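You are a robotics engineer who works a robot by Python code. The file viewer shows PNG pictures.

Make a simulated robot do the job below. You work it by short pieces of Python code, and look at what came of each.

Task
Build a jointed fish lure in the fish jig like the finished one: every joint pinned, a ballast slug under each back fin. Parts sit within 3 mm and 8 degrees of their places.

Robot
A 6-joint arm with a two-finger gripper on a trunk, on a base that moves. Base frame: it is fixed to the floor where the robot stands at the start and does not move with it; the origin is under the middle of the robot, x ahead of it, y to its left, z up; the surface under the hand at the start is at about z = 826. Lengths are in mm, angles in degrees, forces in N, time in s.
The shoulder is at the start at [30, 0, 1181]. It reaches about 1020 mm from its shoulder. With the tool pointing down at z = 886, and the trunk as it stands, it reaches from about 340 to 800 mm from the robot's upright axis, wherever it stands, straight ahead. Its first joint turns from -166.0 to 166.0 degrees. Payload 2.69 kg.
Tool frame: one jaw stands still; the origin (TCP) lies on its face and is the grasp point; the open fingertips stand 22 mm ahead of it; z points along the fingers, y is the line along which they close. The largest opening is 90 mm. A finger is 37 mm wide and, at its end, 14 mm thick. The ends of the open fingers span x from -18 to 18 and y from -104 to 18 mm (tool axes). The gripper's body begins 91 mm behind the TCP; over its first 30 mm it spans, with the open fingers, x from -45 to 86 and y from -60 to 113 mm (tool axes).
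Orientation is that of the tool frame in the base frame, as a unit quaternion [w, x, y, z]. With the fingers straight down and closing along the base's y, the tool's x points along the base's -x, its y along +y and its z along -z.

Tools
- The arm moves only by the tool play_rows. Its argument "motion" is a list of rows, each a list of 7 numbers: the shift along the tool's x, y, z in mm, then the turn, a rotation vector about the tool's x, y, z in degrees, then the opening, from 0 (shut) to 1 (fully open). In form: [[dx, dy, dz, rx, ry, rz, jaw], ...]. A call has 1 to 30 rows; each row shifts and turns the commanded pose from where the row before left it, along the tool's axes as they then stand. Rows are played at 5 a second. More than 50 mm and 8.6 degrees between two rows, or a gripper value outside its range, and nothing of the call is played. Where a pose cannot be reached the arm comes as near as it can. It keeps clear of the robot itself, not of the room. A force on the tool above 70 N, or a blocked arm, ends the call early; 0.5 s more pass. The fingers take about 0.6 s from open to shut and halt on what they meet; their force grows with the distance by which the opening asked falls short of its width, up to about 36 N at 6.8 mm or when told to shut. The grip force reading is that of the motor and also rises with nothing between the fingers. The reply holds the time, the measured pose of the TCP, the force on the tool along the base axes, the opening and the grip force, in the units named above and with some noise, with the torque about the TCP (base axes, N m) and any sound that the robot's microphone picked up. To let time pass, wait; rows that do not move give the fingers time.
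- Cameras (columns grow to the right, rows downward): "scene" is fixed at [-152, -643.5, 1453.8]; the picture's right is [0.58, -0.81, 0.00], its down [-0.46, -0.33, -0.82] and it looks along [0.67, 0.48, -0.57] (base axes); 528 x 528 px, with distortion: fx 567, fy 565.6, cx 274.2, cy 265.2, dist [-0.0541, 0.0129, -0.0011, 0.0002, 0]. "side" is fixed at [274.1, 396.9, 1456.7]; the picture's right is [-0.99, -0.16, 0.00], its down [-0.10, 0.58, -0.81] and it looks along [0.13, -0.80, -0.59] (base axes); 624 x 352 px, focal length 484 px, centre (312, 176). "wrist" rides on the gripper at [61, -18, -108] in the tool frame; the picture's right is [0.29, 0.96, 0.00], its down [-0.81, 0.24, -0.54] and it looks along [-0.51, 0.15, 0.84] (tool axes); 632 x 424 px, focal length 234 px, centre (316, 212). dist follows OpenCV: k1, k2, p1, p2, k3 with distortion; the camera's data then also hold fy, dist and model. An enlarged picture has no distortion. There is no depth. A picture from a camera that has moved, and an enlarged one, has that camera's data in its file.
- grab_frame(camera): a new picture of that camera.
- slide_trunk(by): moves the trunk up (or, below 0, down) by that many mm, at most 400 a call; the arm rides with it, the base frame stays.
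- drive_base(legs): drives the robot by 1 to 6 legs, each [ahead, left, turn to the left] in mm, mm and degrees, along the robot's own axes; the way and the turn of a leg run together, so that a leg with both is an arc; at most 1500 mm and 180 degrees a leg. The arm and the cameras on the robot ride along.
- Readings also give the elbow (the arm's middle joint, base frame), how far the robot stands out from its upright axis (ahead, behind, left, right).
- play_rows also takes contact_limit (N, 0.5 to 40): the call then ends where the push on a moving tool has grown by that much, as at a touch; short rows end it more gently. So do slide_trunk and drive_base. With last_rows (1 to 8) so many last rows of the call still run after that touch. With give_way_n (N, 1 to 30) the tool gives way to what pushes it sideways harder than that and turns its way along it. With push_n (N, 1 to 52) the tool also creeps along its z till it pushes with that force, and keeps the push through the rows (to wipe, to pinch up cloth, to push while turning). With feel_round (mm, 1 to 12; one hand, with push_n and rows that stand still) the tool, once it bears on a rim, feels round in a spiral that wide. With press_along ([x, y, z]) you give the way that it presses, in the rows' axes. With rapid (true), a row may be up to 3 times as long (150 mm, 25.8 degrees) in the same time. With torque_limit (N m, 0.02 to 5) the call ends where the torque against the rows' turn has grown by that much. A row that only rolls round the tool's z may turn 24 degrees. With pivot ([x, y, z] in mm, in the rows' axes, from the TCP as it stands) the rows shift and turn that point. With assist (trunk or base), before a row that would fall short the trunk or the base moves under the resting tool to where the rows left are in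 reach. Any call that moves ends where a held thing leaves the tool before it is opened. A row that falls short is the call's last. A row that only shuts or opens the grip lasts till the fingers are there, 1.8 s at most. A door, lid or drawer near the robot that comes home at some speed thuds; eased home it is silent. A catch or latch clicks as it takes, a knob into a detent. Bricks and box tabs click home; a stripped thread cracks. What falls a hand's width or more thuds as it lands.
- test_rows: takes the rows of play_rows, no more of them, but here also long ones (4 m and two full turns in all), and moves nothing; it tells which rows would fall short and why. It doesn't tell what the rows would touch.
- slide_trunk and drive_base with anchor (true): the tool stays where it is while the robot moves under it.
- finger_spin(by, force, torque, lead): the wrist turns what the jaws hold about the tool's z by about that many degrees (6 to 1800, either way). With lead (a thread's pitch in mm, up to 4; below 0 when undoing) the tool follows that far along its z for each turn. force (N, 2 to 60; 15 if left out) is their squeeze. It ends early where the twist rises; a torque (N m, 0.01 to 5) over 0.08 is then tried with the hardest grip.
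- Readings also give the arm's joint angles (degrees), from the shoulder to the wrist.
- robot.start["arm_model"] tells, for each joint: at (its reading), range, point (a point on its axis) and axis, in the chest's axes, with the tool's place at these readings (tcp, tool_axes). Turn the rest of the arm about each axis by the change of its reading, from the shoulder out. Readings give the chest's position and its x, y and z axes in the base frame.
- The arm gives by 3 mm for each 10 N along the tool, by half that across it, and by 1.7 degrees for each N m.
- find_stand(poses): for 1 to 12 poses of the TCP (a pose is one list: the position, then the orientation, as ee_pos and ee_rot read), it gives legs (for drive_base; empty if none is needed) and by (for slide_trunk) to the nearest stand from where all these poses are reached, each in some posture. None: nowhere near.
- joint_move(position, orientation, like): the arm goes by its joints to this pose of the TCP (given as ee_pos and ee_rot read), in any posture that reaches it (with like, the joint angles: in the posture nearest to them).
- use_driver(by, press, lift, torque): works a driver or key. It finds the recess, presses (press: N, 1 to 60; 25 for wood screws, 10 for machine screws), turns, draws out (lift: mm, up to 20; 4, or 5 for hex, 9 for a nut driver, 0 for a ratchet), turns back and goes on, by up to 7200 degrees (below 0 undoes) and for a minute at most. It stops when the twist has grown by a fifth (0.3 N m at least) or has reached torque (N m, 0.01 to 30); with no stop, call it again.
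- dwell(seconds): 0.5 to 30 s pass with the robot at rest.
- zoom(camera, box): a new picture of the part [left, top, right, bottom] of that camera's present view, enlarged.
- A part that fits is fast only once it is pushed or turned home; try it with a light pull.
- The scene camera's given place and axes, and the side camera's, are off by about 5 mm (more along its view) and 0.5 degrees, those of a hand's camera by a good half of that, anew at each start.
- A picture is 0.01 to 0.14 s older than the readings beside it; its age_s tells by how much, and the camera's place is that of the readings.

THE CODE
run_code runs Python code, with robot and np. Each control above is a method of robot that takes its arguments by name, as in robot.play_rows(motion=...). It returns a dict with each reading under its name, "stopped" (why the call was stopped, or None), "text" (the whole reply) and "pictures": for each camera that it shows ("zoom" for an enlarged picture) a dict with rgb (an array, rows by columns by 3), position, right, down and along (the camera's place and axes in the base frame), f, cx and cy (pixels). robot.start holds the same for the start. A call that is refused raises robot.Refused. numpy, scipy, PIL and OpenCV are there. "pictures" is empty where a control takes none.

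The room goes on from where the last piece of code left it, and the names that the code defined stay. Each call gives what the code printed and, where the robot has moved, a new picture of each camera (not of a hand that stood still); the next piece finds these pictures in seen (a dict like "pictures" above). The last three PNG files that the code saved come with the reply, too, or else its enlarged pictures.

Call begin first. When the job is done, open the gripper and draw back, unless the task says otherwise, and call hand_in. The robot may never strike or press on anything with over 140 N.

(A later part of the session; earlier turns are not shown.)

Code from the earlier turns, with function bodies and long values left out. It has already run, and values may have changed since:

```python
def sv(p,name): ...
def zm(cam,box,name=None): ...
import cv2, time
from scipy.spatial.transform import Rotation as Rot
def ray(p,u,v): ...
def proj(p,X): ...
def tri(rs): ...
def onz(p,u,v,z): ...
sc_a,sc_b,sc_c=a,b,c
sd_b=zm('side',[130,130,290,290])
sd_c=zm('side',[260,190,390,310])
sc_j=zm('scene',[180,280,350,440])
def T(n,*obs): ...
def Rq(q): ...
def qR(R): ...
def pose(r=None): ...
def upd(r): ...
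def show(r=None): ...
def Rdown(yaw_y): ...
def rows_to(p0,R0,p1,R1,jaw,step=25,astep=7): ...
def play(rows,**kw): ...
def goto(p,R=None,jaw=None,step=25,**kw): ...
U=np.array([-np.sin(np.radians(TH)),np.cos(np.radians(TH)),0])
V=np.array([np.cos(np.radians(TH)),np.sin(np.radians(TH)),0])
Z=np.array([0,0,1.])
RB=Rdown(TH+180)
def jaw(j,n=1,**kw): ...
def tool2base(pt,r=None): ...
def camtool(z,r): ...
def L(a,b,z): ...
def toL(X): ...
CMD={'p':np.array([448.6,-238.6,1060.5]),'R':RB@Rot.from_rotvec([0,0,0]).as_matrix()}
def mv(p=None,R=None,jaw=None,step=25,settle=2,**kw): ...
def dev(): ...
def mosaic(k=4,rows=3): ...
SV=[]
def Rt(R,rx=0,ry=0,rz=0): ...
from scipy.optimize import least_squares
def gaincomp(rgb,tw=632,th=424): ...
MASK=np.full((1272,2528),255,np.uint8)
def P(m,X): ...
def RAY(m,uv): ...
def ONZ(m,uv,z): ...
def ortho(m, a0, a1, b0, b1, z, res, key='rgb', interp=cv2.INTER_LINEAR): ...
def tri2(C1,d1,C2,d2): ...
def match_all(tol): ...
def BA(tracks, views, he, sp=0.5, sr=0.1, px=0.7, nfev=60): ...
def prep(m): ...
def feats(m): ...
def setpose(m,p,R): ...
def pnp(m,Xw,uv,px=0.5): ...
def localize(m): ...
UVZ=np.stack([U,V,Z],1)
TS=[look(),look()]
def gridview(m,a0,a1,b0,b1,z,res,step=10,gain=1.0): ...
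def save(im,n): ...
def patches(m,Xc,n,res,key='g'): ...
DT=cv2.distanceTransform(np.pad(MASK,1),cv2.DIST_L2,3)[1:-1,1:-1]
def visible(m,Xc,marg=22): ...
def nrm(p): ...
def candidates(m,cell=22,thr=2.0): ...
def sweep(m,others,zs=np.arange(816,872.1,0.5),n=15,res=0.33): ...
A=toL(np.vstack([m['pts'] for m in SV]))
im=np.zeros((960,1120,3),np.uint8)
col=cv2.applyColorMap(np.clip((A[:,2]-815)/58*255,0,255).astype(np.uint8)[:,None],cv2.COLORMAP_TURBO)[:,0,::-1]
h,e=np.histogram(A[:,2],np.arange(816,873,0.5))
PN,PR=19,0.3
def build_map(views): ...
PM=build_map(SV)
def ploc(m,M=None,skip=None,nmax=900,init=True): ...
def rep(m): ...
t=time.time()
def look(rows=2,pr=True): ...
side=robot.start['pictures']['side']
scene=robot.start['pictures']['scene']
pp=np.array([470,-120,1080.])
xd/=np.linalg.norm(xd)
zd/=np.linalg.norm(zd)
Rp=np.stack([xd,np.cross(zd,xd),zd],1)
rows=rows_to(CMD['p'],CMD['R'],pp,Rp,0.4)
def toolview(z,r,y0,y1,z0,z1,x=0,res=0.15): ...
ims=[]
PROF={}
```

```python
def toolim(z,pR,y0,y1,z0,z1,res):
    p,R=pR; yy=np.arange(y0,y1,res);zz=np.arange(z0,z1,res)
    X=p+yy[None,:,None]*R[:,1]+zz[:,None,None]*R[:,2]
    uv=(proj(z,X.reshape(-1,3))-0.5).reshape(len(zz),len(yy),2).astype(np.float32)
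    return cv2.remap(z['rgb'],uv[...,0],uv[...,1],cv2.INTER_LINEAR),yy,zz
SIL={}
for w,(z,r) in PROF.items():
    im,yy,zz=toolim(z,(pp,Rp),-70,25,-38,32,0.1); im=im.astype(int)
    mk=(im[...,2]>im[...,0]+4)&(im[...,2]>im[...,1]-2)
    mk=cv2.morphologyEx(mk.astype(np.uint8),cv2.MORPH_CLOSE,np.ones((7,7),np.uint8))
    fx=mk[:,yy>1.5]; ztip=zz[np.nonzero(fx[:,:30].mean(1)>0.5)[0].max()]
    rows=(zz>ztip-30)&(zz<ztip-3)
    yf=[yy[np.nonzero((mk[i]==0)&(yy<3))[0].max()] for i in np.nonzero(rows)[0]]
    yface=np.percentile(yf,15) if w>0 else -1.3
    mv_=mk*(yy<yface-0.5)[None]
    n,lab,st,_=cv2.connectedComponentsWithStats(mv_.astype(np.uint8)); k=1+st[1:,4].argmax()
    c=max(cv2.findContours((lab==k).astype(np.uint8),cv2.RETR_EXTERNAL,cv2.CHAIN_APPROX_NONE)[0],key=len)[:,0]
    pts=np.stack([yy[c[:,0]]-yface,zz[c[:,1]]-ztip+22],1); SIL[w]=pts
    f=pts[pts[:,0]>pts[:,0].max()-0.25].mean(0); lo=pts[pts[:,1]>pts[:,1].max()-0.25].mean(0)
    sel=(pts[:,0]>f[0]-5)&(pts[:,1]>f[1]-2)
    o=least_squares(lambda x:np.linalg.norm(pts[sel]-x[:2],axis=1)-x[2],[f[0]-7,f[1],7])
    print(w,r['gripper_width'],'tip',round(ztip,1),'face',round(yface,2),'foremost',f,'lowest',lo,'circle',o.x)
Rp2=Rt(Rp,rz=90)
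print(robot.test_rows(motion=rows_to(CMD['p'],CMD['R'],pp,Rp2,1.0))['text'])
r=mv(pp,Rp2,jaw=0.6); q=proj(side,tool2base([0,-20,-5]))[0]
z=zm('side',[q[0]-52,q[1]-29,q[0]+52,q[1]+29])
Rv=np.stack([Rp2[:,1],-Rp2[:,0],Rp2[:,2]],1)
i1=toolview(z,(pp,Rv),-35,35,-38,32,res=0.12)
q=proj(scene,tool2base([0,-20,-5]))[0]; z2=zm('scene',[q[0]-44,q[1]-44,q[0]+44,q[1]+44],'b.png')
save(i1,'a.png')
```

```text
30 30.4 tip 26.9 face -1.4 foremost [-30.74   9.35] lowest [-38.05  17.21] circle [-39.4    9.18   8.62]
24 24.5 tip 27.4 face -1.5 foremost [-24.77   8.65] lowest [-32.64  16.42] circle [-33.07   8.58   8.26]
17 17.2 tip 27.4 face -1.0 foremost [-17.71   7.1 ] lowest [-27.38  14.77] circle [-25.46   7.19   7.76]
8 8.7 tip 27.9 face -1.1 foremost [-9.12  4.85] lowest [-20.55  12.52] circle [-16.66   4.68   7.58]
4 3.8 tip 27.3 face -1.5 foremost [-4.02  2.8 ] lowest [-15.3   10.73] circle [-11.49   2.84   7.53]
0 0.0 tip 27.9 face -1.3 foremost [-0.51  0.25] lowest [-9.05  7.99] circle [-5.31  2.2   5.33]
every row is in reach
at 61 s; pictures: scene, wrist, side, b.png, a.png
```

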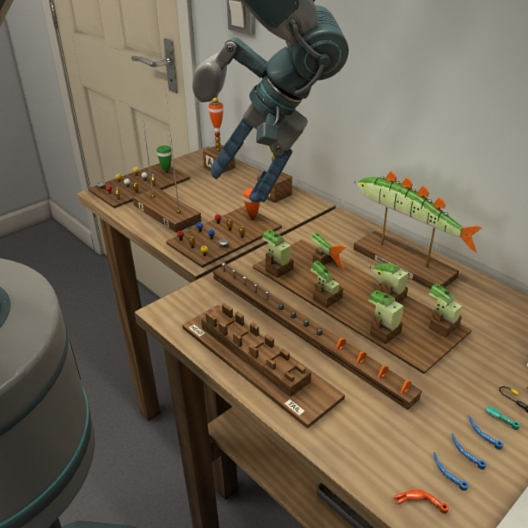

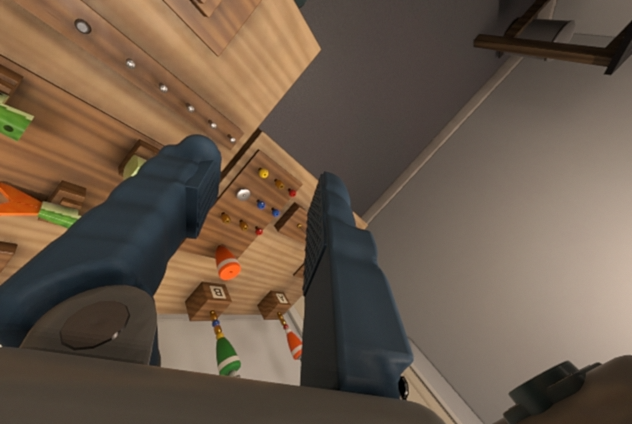

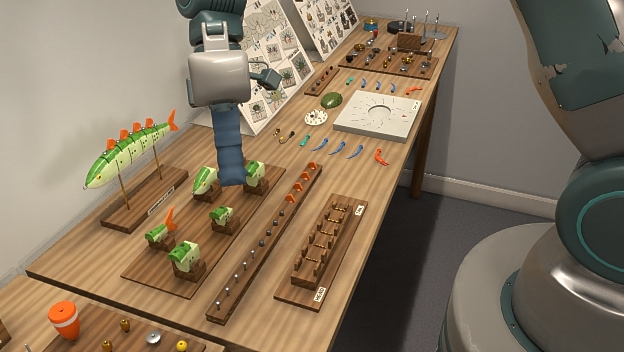

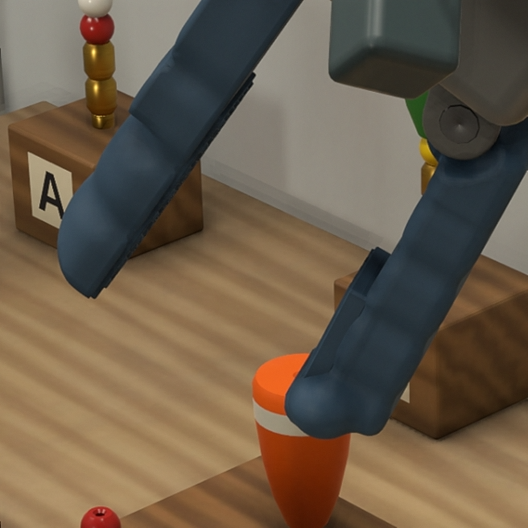

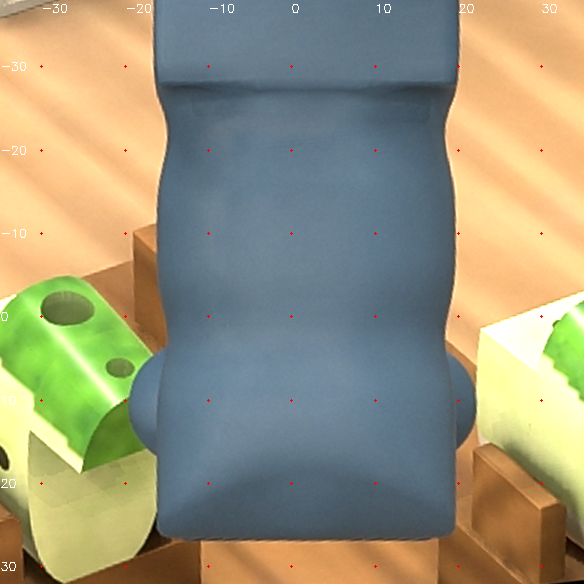

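```python
mv(L(0,0,1040),RB,jaw=1.0)
SEG0={'s2':(135,103),'s4':(-10,105),'s1':(-122,103),'tail':(85,190),'head':(-85,190),'s3':(-160,190)}
rowsim=[]
for n,(a_,b_) in SEG0.items():
    c=L(a_,b_,880)
    vs=[(np.degrees(np.arccos(-(c-m['C'])[2]/np.linalg.norm(c-m['C']))),k) for k,m in enumerate(SV) if visible(m,np.array([c+U*25,c-U*25,c+V*14,c-V*14]),10).all()]
    vs.sort(); print(n,[(round(a),k) for a,k in vs])
    rowsim.append(np.vstack([gridview(SV[k],a_-45,a_+45,b_-25,b_+25,880,0.15) for _,k in (vs*2)[:2]]))
save(np.hstack(rowsim[:3]),'a.png');save(np.hstack(rowsim[3:]),'b.png')
```

```text
s2 [(32, 5), (44, 13), (48, 0)]
s4 [(14, 10), (14, 7), (28, 0), (32, 11), (33, 14), (43, 3), (44, 1), (48, 9)]
s1 [(14, 8), (20, 10), (27, 1), (30, 9), (32, 11), (41, 12), (43, 2)]
tail [(18, 6), (35, 7), (41, 5), (45, 14), (50, 11), (50, 8), (51, 13)]
head [(23, 8), (29, 10), (43, 9), (50, 14), (50, 12)]
s3 [(33, 9), (54, 14)]
at 64 s; pictures: scene, wrist, side, a.png, b.png
```

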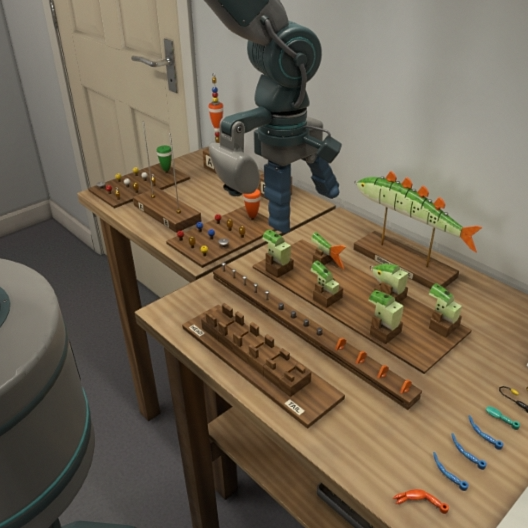

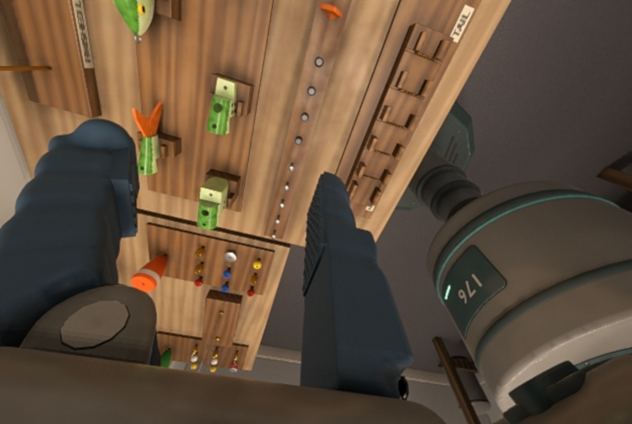

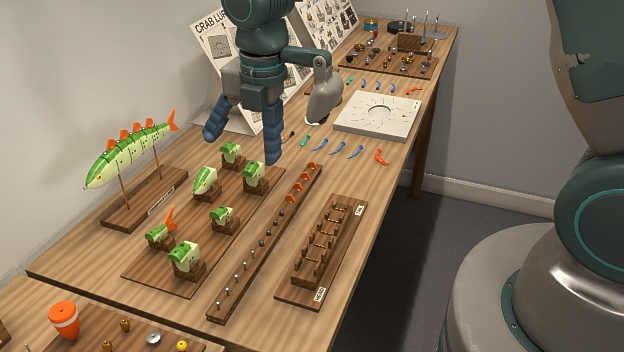

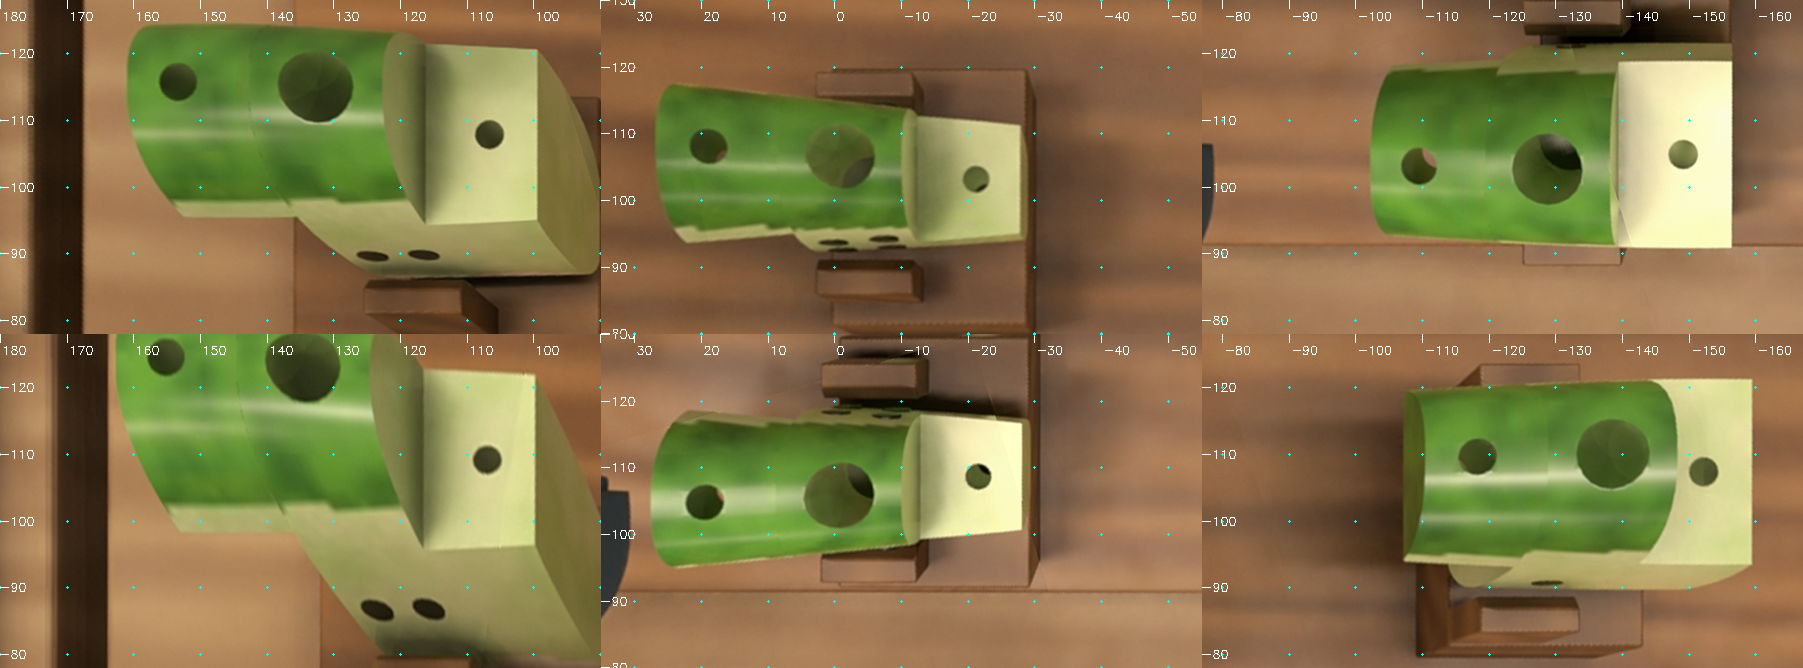

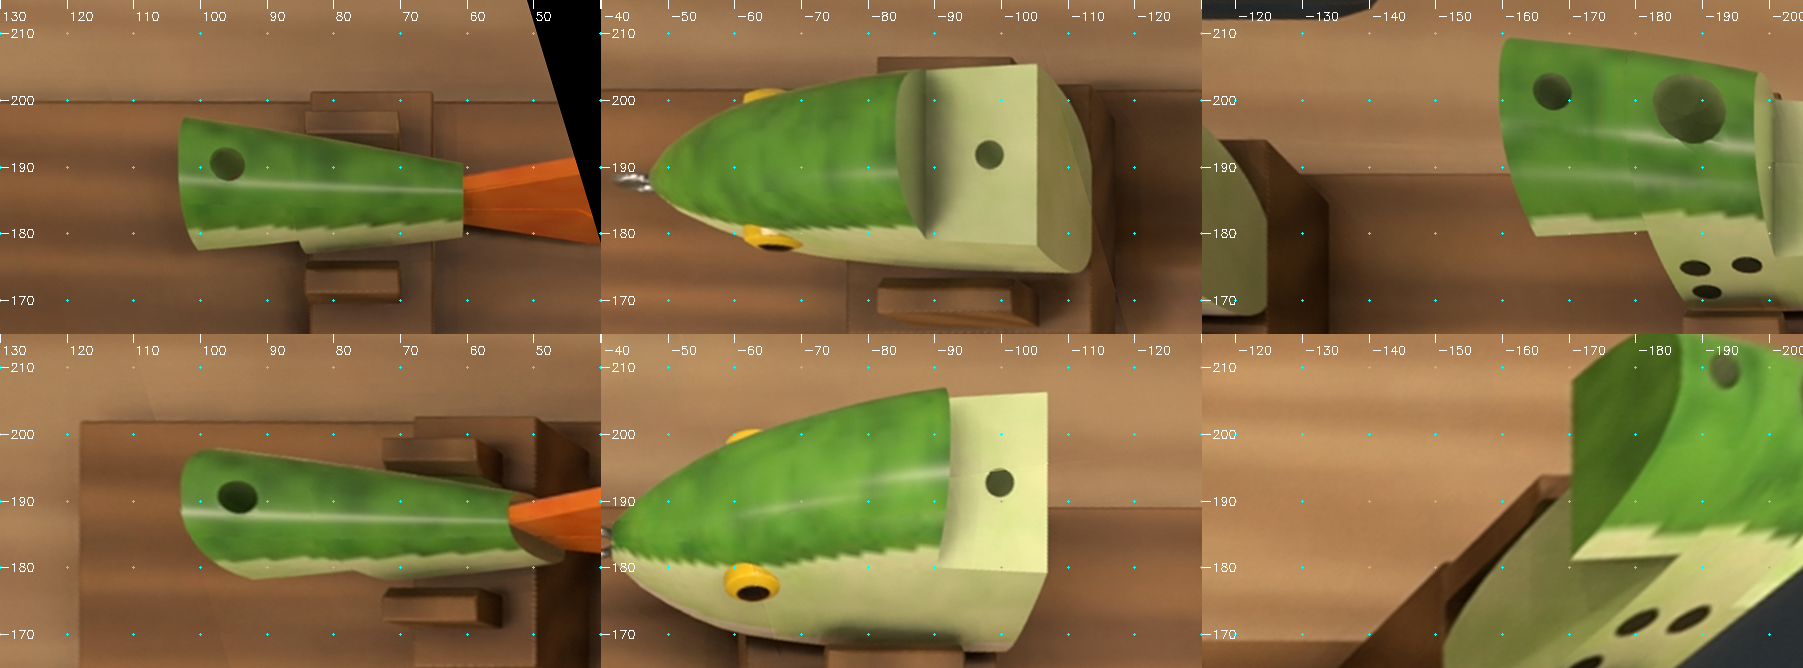

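```python
EX=[]
for (a_,b_,z_,j) in [(170,90,970,1.0),(120,160,970,0.7),(-60,165,970,0.7),(-140,160,970,0.7),(-200,140,970,0.8),(-150,0,950,1.0),(-70,0,950,1.0)]:
    r=mv(L(a_,b_,z_),RB,jaw=j); EX.append(look(rows=2)); EX[-1]['w']=j*90
def circ(m,c,rad,pol=1,ch=None,tol=0.35,arc=None,res=0.05,dbg=False):
    # fit a circle of about this radius in the level plane through c; pol=1: dark inside
    c=np.array(c,float); img=m['g'] if ch is None else ch
    th=np.radians(np.arange(0,360,6.0)) if arc is None else np.radians(np.arange(arc[0],arc[1],5.0))
    D=np.cos(th)[:,None]*U+np.sin(th)[:,None]*V
    for t_ in (tol*2+0.2*rad,tol*1.5,tol):
        rr=np.arange(max(rad-t_-0.3,0.2),rad+t_+0.3,res); uv=P(m,c+D[:,None]*rr[None,:,None]).astype(np.float32)
        s=cv2.remap(img,uv[...,0],uv[...,1],cv2.INTER_CUBIC); s=cv2.GaussianBlur(s,(0,1),2.0); g=pol*np.gradient(s,axis=1) if pol else np.abs(np.gradient(s,axis=1))
        k=g[:,3:-3].argmax(1)+3; st=g[np.arange(len(k)),k]; pts=np.stack([np.cos(th),np.sin(th)],1)*rr[k][:,None]
        w=np.clip(st/np.percentile(st,60),0,1)
        o=least_squares(lambda x:np.append((np.linalg.norm(pts-x[:2],axis=1)-x[2])*w,0.1*(x[2]-rad)),[0,0,rad],loss='cauchy',f_scale=0.08)
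        c=c+o.x[0]*U+o.x[1]*V; rad=o.x[2]
    return c,rad,float(np.median(np.abs(o.fun[:-1])))
def blob(m,c,rad,search=4,ch=None,pol=1):
    img=m['g'] if ch is None else ch
    n=int((search+rad*1.6)/0.1)*2+1; pa=patches({**m,'x':img},np.array([c]),n,0.1,'x')[0]
    k=int(rad*1.6/0.1); yy,xx=np.mgrid[-k:k+1,-k:k+1]; t_=(pol*(np.hypot(xx,yy)*0.1>rad)).astype(np.float32)
    cc=cv2.matchTemplate(pa,t_,cv2.TM_CCOEFF_NORMED); j,i=np.unravel_index(cc.argmax(),cc.shape); h=(cc.shape[0]-1)/2
    return c+(i-h)*0.1*U+(j-h)*0.1*V,float(cc.max())
def trihole(views,c,rad,maxang=40,search=4,pr=None,pol=1):
    c=np.array(c,float)
    for it in range(3):
        obs=[]
        for m in views:
            d=c-m['C']
            if not visible(m,np.array([c]),25)[0] or np.degrees(np.arccos(-d[2]/np.linalg.norm(d)))>maxang: continue
            b,q=blob(m,c,rad,search if it==0 else 1.5,pol=pol)
            if q<0.6: continue
            b,r_,e=circ(m,b,rad,pol)
            if e<0.07 and abs(r_/rad-1)<0.2: obs.append((m['C'],(b-m['C'])/np.linalg.norm(b-m['C']),r_))
        if len(obs)<2: print(pr,'few',len(obs)); return c
        while True:
            X_,e=tri([o[:2] for o in obs])
            if max(e)>0.35 and len(obs)>2: obs.pop(int(np.argmax(e)))
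            else: break
        c=X_
    if pr: print(pr,toL(c),'d %.2f'%(2*np.median([o[2] for o in obs])),e)
    return c
ALL=SV+EX
H0={'head':{'l':(-99,190,886)},'s1':{'l':(-150,106,887),'B':(-132,106,901),'f':(-112,106,900)},'s2':{'l':(105,106,884),'B':(123,106,900),'f':(143,106,901)},
    's3':{'l':(-212,190,876),'B':(-194,190,892),'f':(-174,190,896)},'s4':{'l':(-19,106,867),'B':(-1,106,880),'f':(19,106,885)},'tail':{'f':(96,190,875)}}
HS={n:{k:trihole(ALL,L(*v),{'l':2.1,'B':5,'f':2.5}[k],maxang=45,search=6,pr=n+k) for k,v in d.items()} for n,d in H0.items()}
```

```text
true [170.62  89.24 967.85] rot [-0.15  0.36  0.07] | t-cmd [ 0.62 -0.76 -2.15] t-read [ 0.82 -1.08  1.15] n 481 868 e 0.066 sd [0.05 0.08 0.05]
true [120.32 159.37 968.49] rot [-0.27  0.18  0.08] | t-cmd [ 0.32 -0.63 -1.51] t-read [0.68 0.07 0.09] n 381 811 e 0.087 sd [0.05 0.09 0.07]
true [-60.83 163.5  968.1 ] rot [-0.18  0.16  0.08] | t-cmd [-0.83 -1.5  -1.9 ] t-read [0.01 0.26 0.4 ] n 350 807 e 0.068 sd [0.05 0.11 0.06]
true [-140.81  158.19  968.22] rot [-0.18  0.16  0.09] | t-cmd [-0.81 -1.81 -1.78] t-read [ 2.31 -0.23  0.52] n 217 349 e 0.041 sd [0.06 0.12 0.13]
true [-199.22  139.2   967.43] rot [-0.26  0.12  0.12] | t-cmd [ 0.78 -0.8  -2.57] t-read [ 0.05 -0.74  0.43] n 70 90 e 0.034 sd [0.14 0.22 0.12]
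true [-150.79    1.05  948.82] rot [-0.11  0.17  0.06] | t-cmd [-0.79  1.05 -1.18] t-read [ 1.07  0.83 -0.08] n 397 483 e 0.031 sd [0.04 0.07 0.02]
true [-70.35   0.21 949.81] rot [-0.18  0.18  0.05] | t-cmd [-0.35  0.21 -0.19] t-read [0.59 0.39 0.41] n 704 900 e 0.038 sd [0.03 0.05 0.02]
Traceback (most recent call last):
  File "code20", line 46, in <module>
    HS={n:{k:trihole(ALL,L(*v),{'l':2.1,'B':5,'f':2.5}[k],maxang=45,search=6,pr=n+k) for k,v in d.items()} for n,d in H0.items()}
             ~~~~~~~^^^^^^^^^^^^^^^^^^^^^^^^^^^^^^^^^^^^^^^^^^^^^^^^^^^^^^^^^^^^^^^^
  File "code20", line 31, in trihole
    b,q=blob(m,c,rad,search if it==0 else 1.5,pol=pol)
        ~~~~^^^^^^^^^^^^^^^^^^^^^^^^^^^^^^^^^^^^^^^^^^
  File "code20", line 20, in blob
    n=int((search+rad*1.6)/0.1)*2+1; pa=patches({**m,'x':img},np.array([c]),n,0.1,'x')[0]
                                        ~~~~~~~^^^^^^^^^^^^^^^^^^^^^^^^^^^^^^^^^^^^^^^
  File "code15", line 10, in patches
    out=np.vstack([cv2.remap(m[key],u[i:i+30000],v[i:i+30000],cv2.INTER_LINEAR) for i in range(0,len(u),30000)])
                   ~~~~~~~~~^^^^^^^^^^^^^^^^^^^^^^^^^^^^^^^^^^^^^^^^^^^^^^^^^^^
cv2.error: OpenCV(4.12.0) /io/opencv/modules/imgproc/src/imgwarp.cpp:1713: error: (-215:Assertion failed) dst.cols < SHRT_MAX && dst.rows < SHRT_MAX && src.cols < SHRT_MAX && src.rows < SHRT_MAX in function 'remap'
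at 75 s; pictures: scene, wrist, side, 405_zoom.png, 406_zoom.png, 407_zoom.png
```

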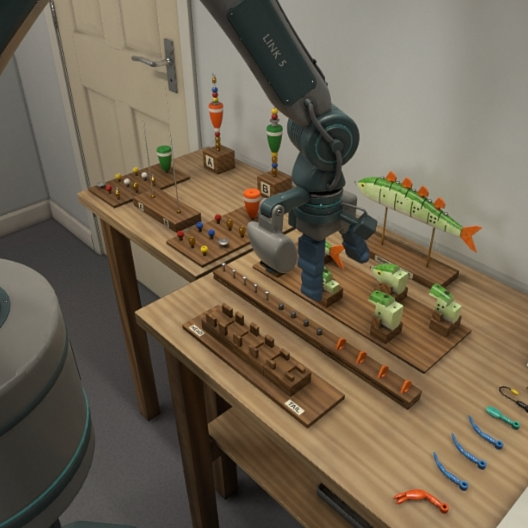

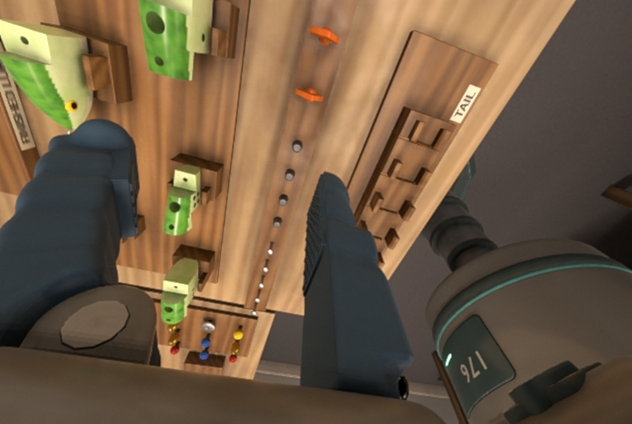

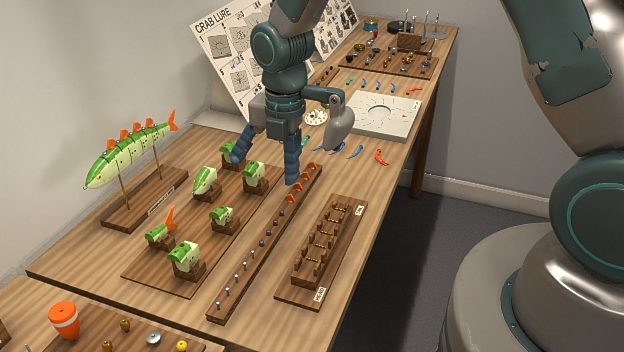

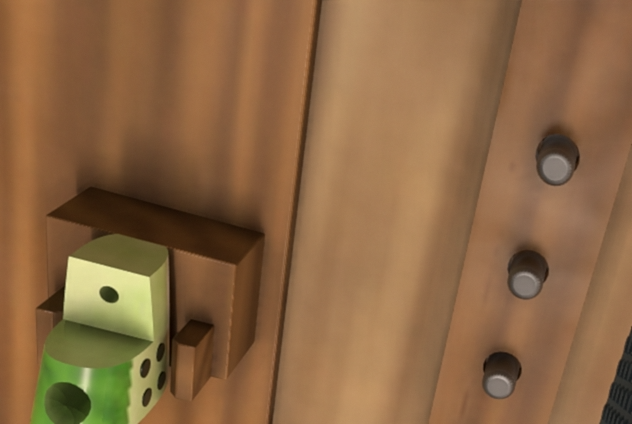

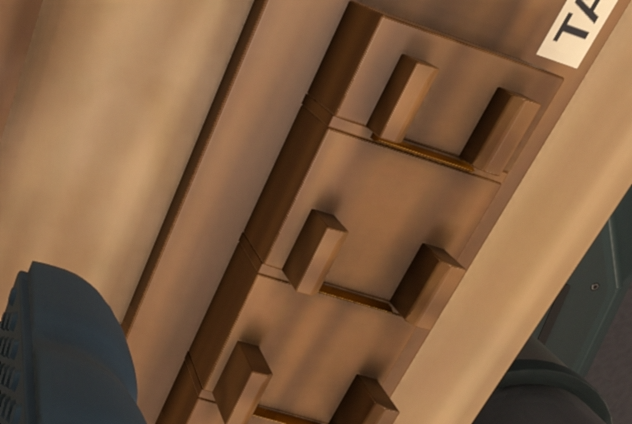

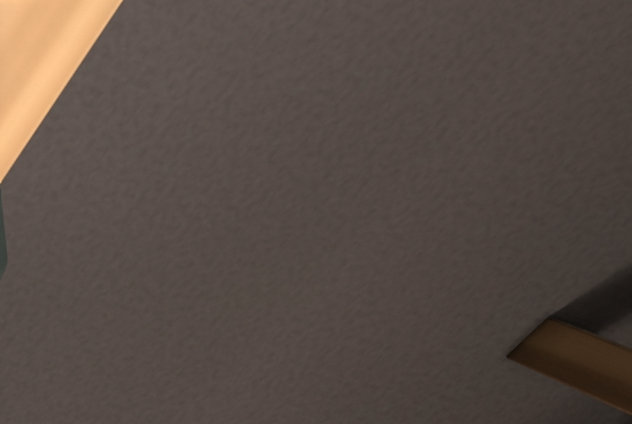

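```python
def patch1(m,img,c,n,res,ax=(U,V)):
    o=(np.arange(n)-(n-1)/2)*res; uv=P(m,c+o[None,:,None]*ax[0]+o[:,None,None]*ax[1]).astype(np.float32)
    return cv2.remap(img,uv[...,0],uv[...,1],cv2.INTER_LINEAR)
def blob(m,c,rad,search=4,ch=None,pol=1):
    img=m['g'] if ch is None else ch
    n=int((search+rad*1.4)/0.1)*2+1; pa=patch1(m,img,c,n,0.1)
    k=int(rad*1.4/0.1); yy,xx=np.mgrid[-k:k+1,-k:k+1]; t_=(pol*(np.hypot(xx,yy)*0.1>rad)).astype(np.float32)
    cc=cv2.matchTemplate(pa,t_,cv2.TM_CCOEFF_NORMED); j,i=np.unravel_index(cc.argmax(),cc.shape); h=(cc.shape[0]-1)/2
    return c+(i-h)*0.1*U+(j-h)*0.1*V,float(cc.max())
for m in ALL: m['gm']=m['rgb'][...,1].astype(np.float32)
def trihole(views,c,rad,maxang=40,search=4,pr=None,pol=1,key='gm'):
    c=np.array(c,float)
    for it in range(3):
        obs=[]
        for m in views:
            d=c-m['C']
            if not visible(m,np.array([c]),25)[0] or np.degrees(np.arccos(-d[2]/np.linalg.norm(d)))>maxang: continue
            b,q=blob(m,c,rad,search if it==0 else 1.5,pol=pol,ch=m[key])
            if q<0.6: continue
            b,r_,e=circ(m,b,rad,pol,ch=m[key])
            if e<0.05+0.015*rad and abs(r_/rad-1)<0.2: obs.append((m['C'],(b-m['C'])/np.linalg.norm(b-m['C']),r_))
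        if len(obs)<2: print(pr,'few',len(obs)); return c
        while True:
            X_,e=tri([o[:2] for o in obs])
            if max(e)>0.35 and len(obs)>2: obs.pop(int(np.argmax(e)))
            else: break
        c=X_
    if pr: print(pr,toL(c),'d %.2f'%(2*np.median([o[2] for o in obs])),e)
    return c
HS={n:{k:trihole(ALL,L(*v),{'l':2.1,'B':5,'f':2.5}[k],maxang=45,search=6,pr=n+k) for k,v in d.items()} for n,d in H0.items()}
SL=[trihole(ALL,L(a,16.5,846.5),2.7,maxang=35,search=2,pr='slug',pol=-1) for a in (18,-12,-42,-72)]
PI=[trihole(ALL,L(a,16.5,851.5),3.0,maxang=30,search=2,pr='pin',pol=-1) for a in (174,144,114,84,54)]
save(np.vstack([gridview(SV[5],40,190,2,32,851.5,0.08),gridview(SV[0],-90,60,2,32,846.5,0.08),gridview(EX[5],-240,-90,2,32,840,0.08)]),'a.png')
```

```text
headl [-99.1  191.04 883.22] d 4.20 [0.06, 0.03, 0.02, 0.06, 0.04, 0.04]
s1l [-149.36  106.03  886.79] d 4.24 [0.02, 0.04, 0.01, 0.04, 0.09, 0.02, 0.05, 0.05, 0.04]
s1B [-131.29  106.    899.14] d 9.52 [0.15, 0.05, 0.07, 0.11, 0.02, 0.04, 0.09, 0.07, 0.1, 0.01]
s1f [-113.34  106.07  896.99] d 4.97 [0.03, 0.07, 0.07, 0.04, 0.05, 0.03]
s2l [105.51 106.47 883.39] d 4.19 [0.06, 0.02, 0.04, 0.01, 0.02, 0.02, 0.03, 0.11, 0.04]
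s2B [123.61 106.52 899.19] d 9.86 [0.04, 0.06, 0.03, 0.05, 0.05]
s2f [141.48 106.47 900.6 ] d 5.04 [0.04, 0.04]
s3l [-209.48  190.81  875.13] d 4.25 [0.09, 0.08, 0.15]
s3B [-191.49  190.89  892.97] d 9.76 [0.11, 0.13, 0.14]
s3f [-173.54  190.85  897.54] d 5.20 [0.09, 0.04, 0.12]
s4l [-19.43 106.25 863.12] d 4.15 [0.01, 0.02, 0.02, 0.07, 0.02, 0.03, 0.02, 0.03, 0.03, 0.03]
s4B [ -1.72 106.2  881.74] d 9.14 [0.06, 0.19, 0.24, 0.04, 0.1, 0.03]
s4f [ 16.58 106.28 888.96] d 5.20 [0.02, 0.02]
tailf [ 96.39 191.53 876.43] d 5.12 [0.21, 0.11, 0.04, 0.12]
slug [ 18.63  16.29 846.14] d 5.87 [0.09, 0.08, 0.27, 0.08, 0.06]
slug [-11.33  16.34 846.07] d 5.86 [0.05, 0.19, 0.03, 0.11, 0.04, 0.04]
slug [-41.26  16.23 845.84] d 5.96 [0.07, 0.05, 0.11, 0.31, 0.19]
slug [-71.33  16.19 846.11] d 5.88 [0.01, 0.04, 0.07, 0.05, 0.04, 0.05, 0.16]
pin few 1
pin few 1
pin [113.56  14.93 851.75] d 5.08 [0.07, 0.07]
pin [ 83.84  15.88 853.8 ] d 5.27 [0.14, 0.29, 0.34]
pin few 1
at 75 s; pictures: a.png
```

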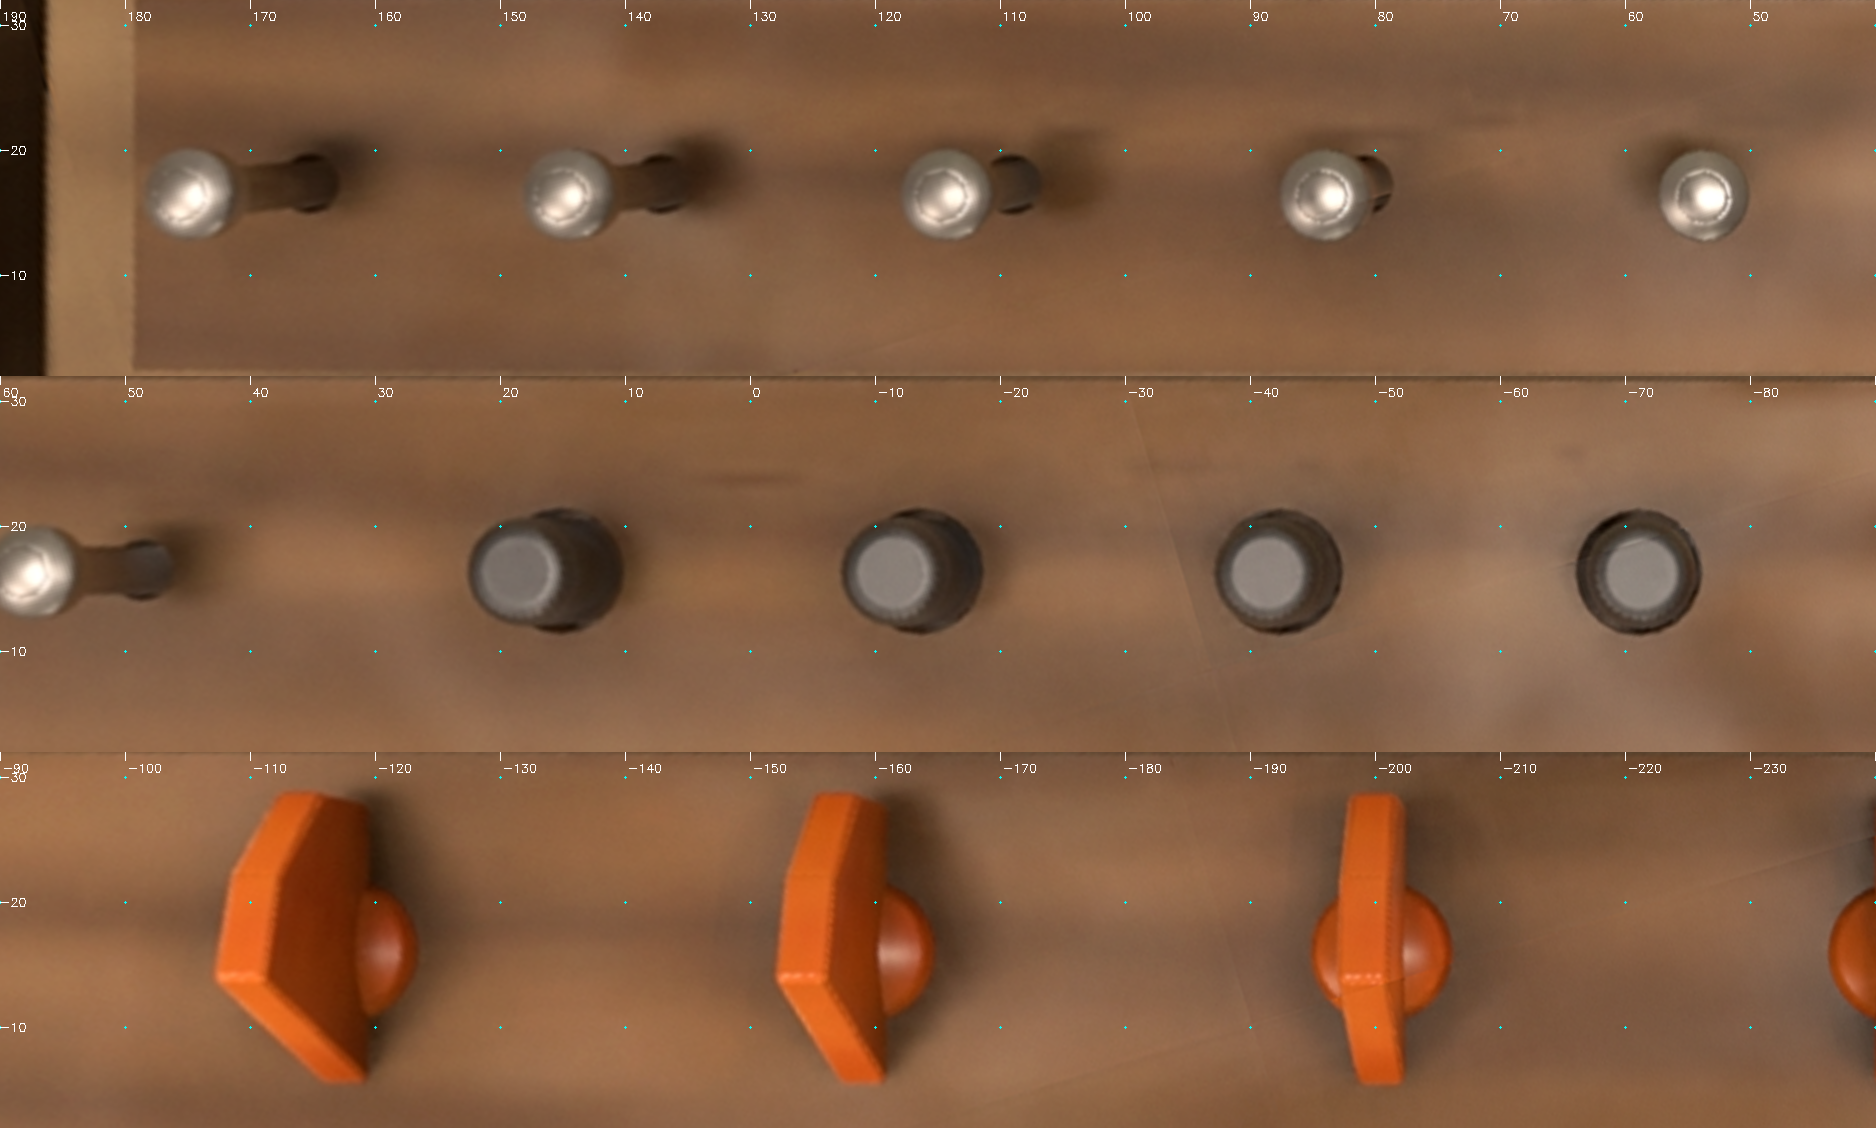

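```python
CAM={}
def asm(z,cam=None):
    m=dict(z)
    if cam in CAM: m['C'],m['Rc']=CAM[cam]
    else: m['C']=np.array(z['position']);m['Rc']=np.stack([z['right'],z['down'],z['along']],1)
    m['g']=cv2.cvtColor(z['rgb'],cv2.COLOR_RGB2GRAY).astype(np.float32); m['gm']=z['rgb'][...,1].astype(np.float32); return m
def calib(cam,obs):
    z0=obs[0][0]; C0=np.array(z0['position']);R0=Rot.from_matrix(np.stack([z0['right'],z0['down'],z0['along']],1)).as_matrix()
    def res(x):
        C=C0+x[:3];R=R0@Rot.from_rotvec(x[3:],degrees=True).as_matrix()
        return np.concatenate([(P({**z,'C':C,'Rc':R},X_)-uv)*2900/z['f']/1.0 for z,uv,X_ in obs]+[x[:3]/6,x[3:]/0.5])
    o=least_squares(res,np.zeros(6),loss='soft_l1'); CAM[cam]=(C0+o.x[:3],R0@Rot.from_rotvec(o.x[3:],degrees=True).as_matrix()); print(cam,o.x,np.round(o.fun[:-6].reshape(-1,2),1).tolist())
PINS=[L(a,16.35,852) for a in (173.7,143.7,113.7,83.7,53.7)]
ob=[(sc_a,(119,115),HS['s2']['B']),(sc_a,(84,92),HS['s2']['f']),(sc_a,(157,175),HS['s2']['l']),(sc_a,(393,309),HS['s4']['B']),(sc_a,(351,271),HS['s4']['f']),(sc_a,(432,384),HS['s4']['l']),(sc_a,(347,109),HS['tail']['f']),
(sc_b,(126,245),HS['s1']['B']),(sc_b,(82,227),HS['s1']['f']),(sc_b,(165,298),HS['s1']['l']),(sc_b,(191,141),HS['head']['l']),(sc_b,(416,230),HS['s3']['B']),(sc_b,(373,198),HS['s3']['f']),(sc_b,(452,296),HS['s3']['l']),
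(sc_c,(289,281),SL[0]),(sc_c,(444,382),SL[3]),(sc_j,(9,156),L(112.2,-128.7,829)),(sc_j,(397,466),L(-182.5,-129.2,829)),(sc_j,(511,373),L(-182.5,-49.2,829))]
calib('scene',ob)
ob2=[(sd_b,(251,253),HS['s2']['B']),(sd_b,(236,267),HS['s2']['f']),(sd_b,(404,73),HS['s1']['B']),(sd_c,(125,150),SL[0]),(sd_c,(184,62),SL[3]),(sd_c,(161,311),L(112.2,-48.7,829)),(sd_c,(333,10),L(-182.5,-49.2,829)),(sd_c,(438,32),L(-182.5,-129.2,829)),(sd_c,(99,182),PINS[4]),(sd_c,(25,291),PINS[1])]
calib('side',ob2)
mv(L(60,60,1060),RB,jaw=0.5)
def fz(cam,X_,half=44,name=None):
    base=robot.start['pictures'][cam]; q=proj(base,X_)[0]
    hw,hh=(half,half) if cam=='scene' else (half*52/44,half*29.3/44)
    W,H=(528,528) if cam=='scene' else (624,352)
    q=np.clip(q,[hw,hh],[W-hw,H-hh])
    return asm(zm(cam,[q[0]-hw,q[1]-hh,q[0]+hw,q[1]+hh],name),cam)
def planeview(m,c,ax,ay,hx,hy,res=0.1,step=5,gain=1.2,lab=(0,0)):
    xx=np.arange(-hx,hx,res);yy=np.arange(hy,-hy,-res)
    uv=P(m,c+xx[None,:,None]*ax+yy[:,None,None]*ay).astype(np.float32)
    im=np.clip(cv2.remap(m['rgb'],uv[...,0],uv[...,1],cv2.INTER_CUBIC)*gain,0,255).astype(np.uint8)
    for x in np.arange(np.ceil((-hx+lab[0])/step)*step,hx+lab[0],step):
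        X_=int(round((x-lab[0]+hx)/res)); cv2.putText(im,'%g'%x,(X_-6,11),0,0.38,(255,255,255))
        for y in np.arange(np.ceil((-hy+lab[1])/step)*step,hy+lab[1],step):
            Y_=int(round((hy-y+lab[1])/res)); cv2.circle(im,(X_,Y_),1,(0,255,255),-1); cv2.putText(im,'%g'%y,(0,Y_+4),0,0.38,(255,255,255))
    return im
f1=fz('side',L(-150,16,845)); f2=fz('scene',L(-150,16,845))
i1=planeview(f1,L(-116.3+2,16.2,845),V,Z,22,22,0.08,lab=(0,845)); i2=planeview(SV[2],L(-116.3-2,16.2,845),V,Z,22,22,0.08,lab=(0,845)); i3=planeview(f2,L(-116.3-2,16.2,845),V,Z,22,22,0.08,lab=(0,845))
save(np.hstack([i1,i2,i3]),'a.png')
f3=fz('scene',np.array([740,-290,975.]),half=66)
save(planeview(f3,L(-30,295.5,965),-U,Z,135,55,0.15,step=10,lab=(30,965)),'b.png')
```

```text
scene [-5.79 -7.52 14.23 -0.78  0.44  0.81] [[0.4, 0.2], [-1.1, -0.3], [-0.2, 0.4], [0.2, 3.8], [0.6, -0.3], [0.2, -0.0], [-0.1, -0.2], [-0.5, 1.0], [0.6, 0.4], [0.0, 0.6], [0.2, -1.5], [-0.4, 0.5], [-0.4, -0.8], [0.3, -1.6], [0.3, 0.7], [1.8, 1.6], [-3.5, -3.5], [-1.8, 0.0], [0.9, -3.1]]
side [ 8.28 -4.76 -1.63  0.12  0.45 -0.39] [[-3.4, 0.7], [-0.5, 2.5], [0.6, -0.4], [0.9, 0.4], [0.3, 1.2], [-2.4, -1.9], [-5.2, -1.5], [0.5, 5.9], [0.7, -1.7], [1.7, -1.0]]
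at 77 s; pictures: scene, wrist, side, a.png, b.png
```

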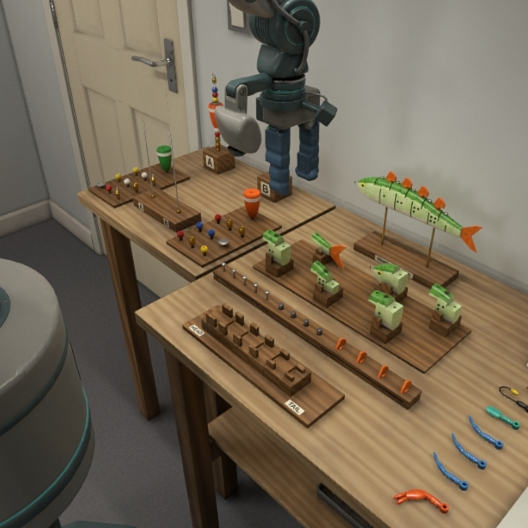

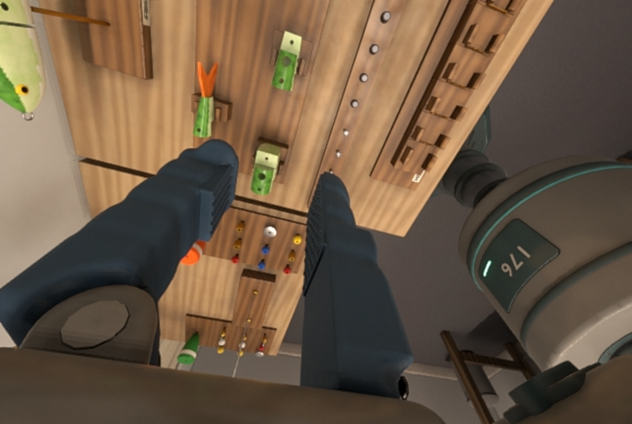

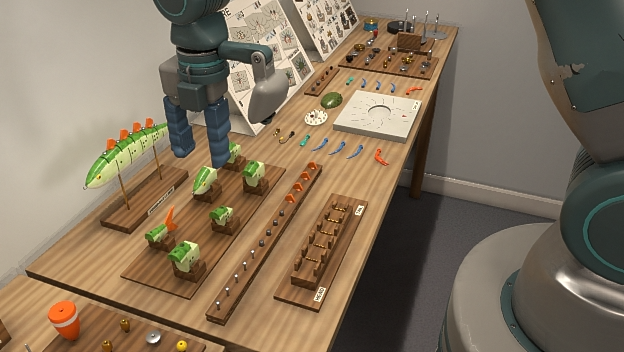

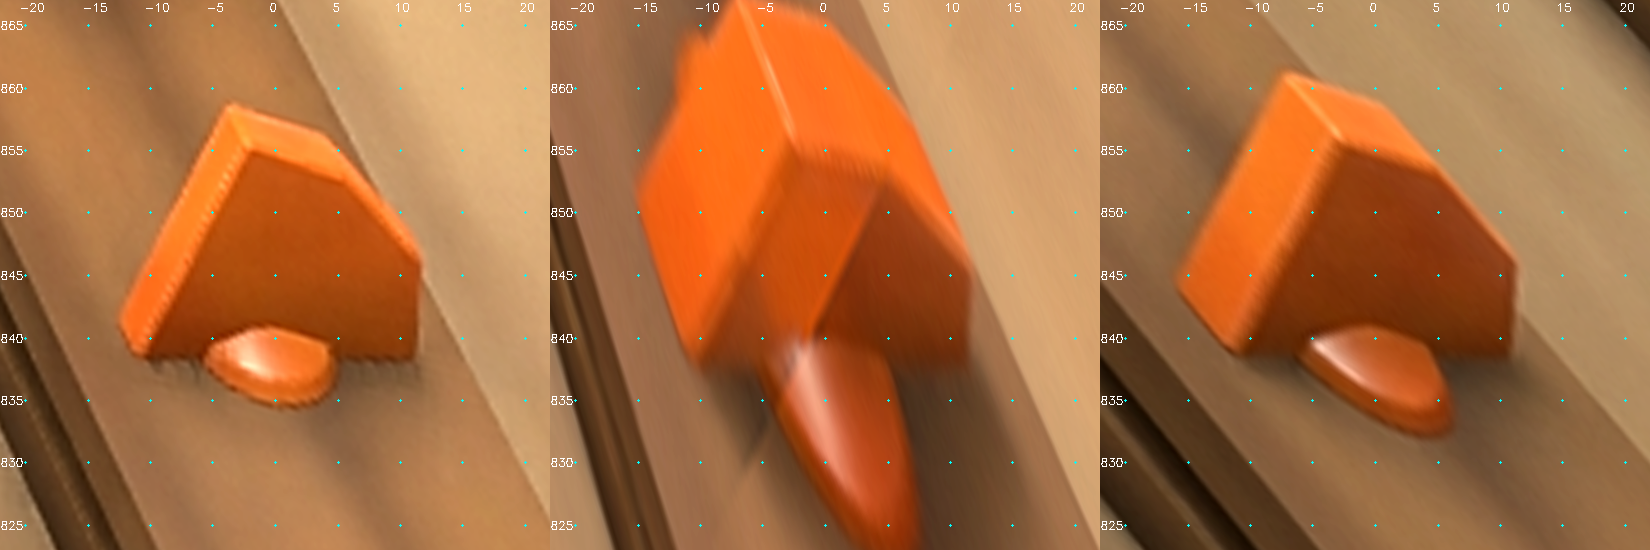

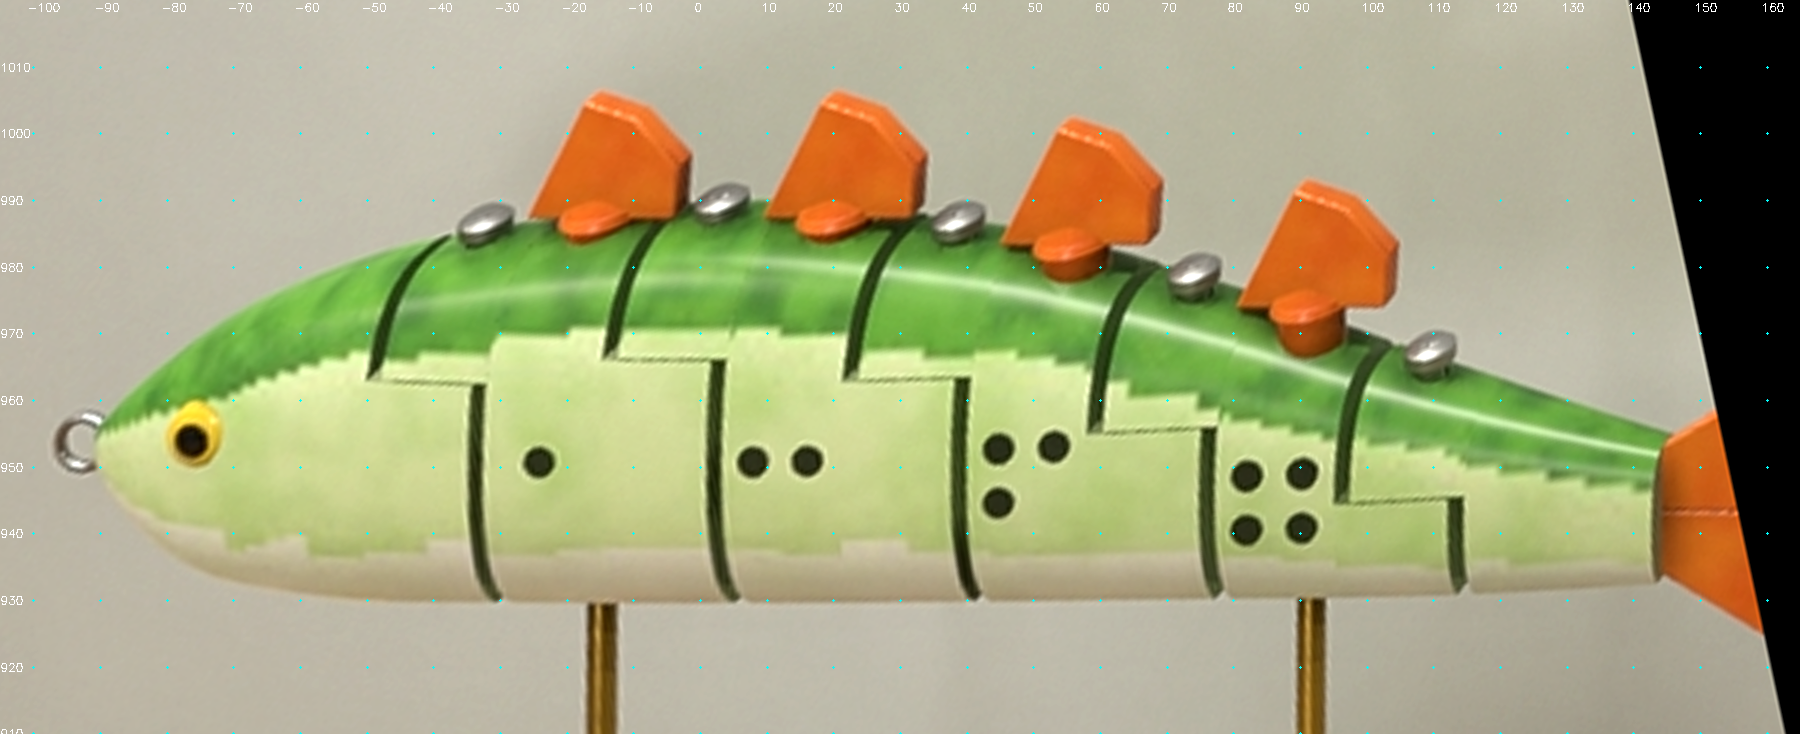

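```python
def bestviews(c,views=None,want=None,rad=12):
    out=[]
    for k,m in enumerate(views or ALL):
        d=c-m['C'];n=np.linalg.norm(d);d=d/n
        if visible(m,np.array([c+U*rad,c-U*rad,c+V*rad,c-V*rad]),10).all(): out.append((np.degrees(np.arccos(d@(-Z if want is None else want/np.linalg.norm(want))))+n/30,k))
    return [k for _,k in sorted(out)]
r1=[];r2=[]
for n in ('head','s1','s2','s3','s4'):
    c=HS[n]['l']; k=bestviews(c)[0]
    r1.append(planeview(ALL[k],c,-U,V,15,18,0.08,gain=1.0))
    cr=c-7.1*U;cr[2]=846+22
    k=bestviews(cr,want=U-0.5*Z)[0]; r2.append(planeview(ALL[k],cr,V,Z,18.75,25,0.1,gain=1.0,lab=(0,22)))
save(np.vstack([np.hstack(r1),np.hstack(r2)[:,:np.hstack(r1).shape[1]]]),'a.png')
# near-side posts of the jig seen in their outer plane, and stands
sj=fz('scene',L(-20,-88,855),half=70)
i1=planeview(SV[7],L(-25,-68,860),-U,Z,115,16,0.125,lab=(25,860)) 
i2=planeview(sj,L(-25,-109,860),-U,Z,115,16,0.125,lab=(25,860))
i3=planeview(SV[13],L(-25,-68,860),-U,Z,115,16,0.125,lab=(25,860))
save(np.vstack([i1,i2,i3]),'b.png')
A=toL(np.vstack([m['pts'] for m in SV]))
for a0,a1 in [(46,70),(16,34),(-20,-2),(-56,-38),(-92,-74),(-126,-110)]:
    q=A[(A[:,0]>a0)&(A[:,0]<a1)&(A[:,1]<-60)&(A[:,2]>856)]; print(a0,len(q),np.percentile(q[:,2],[25,50,75,90]))
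```

```text
46 42 [867.86 868.16 868.34 868.52]
16 33 [869.32 869.6  869.74 870.04]
-20 33 [868.51 868.9  869.07 869.28]
-56 29 [866.36 866.72 866.87 867.1 ]
-92 22 [862.54 863.04 863.29 863.45]
-126 31 [859.3  859.53 859.93 860.06]
at 77 s; pictures: a.png, b.png
```

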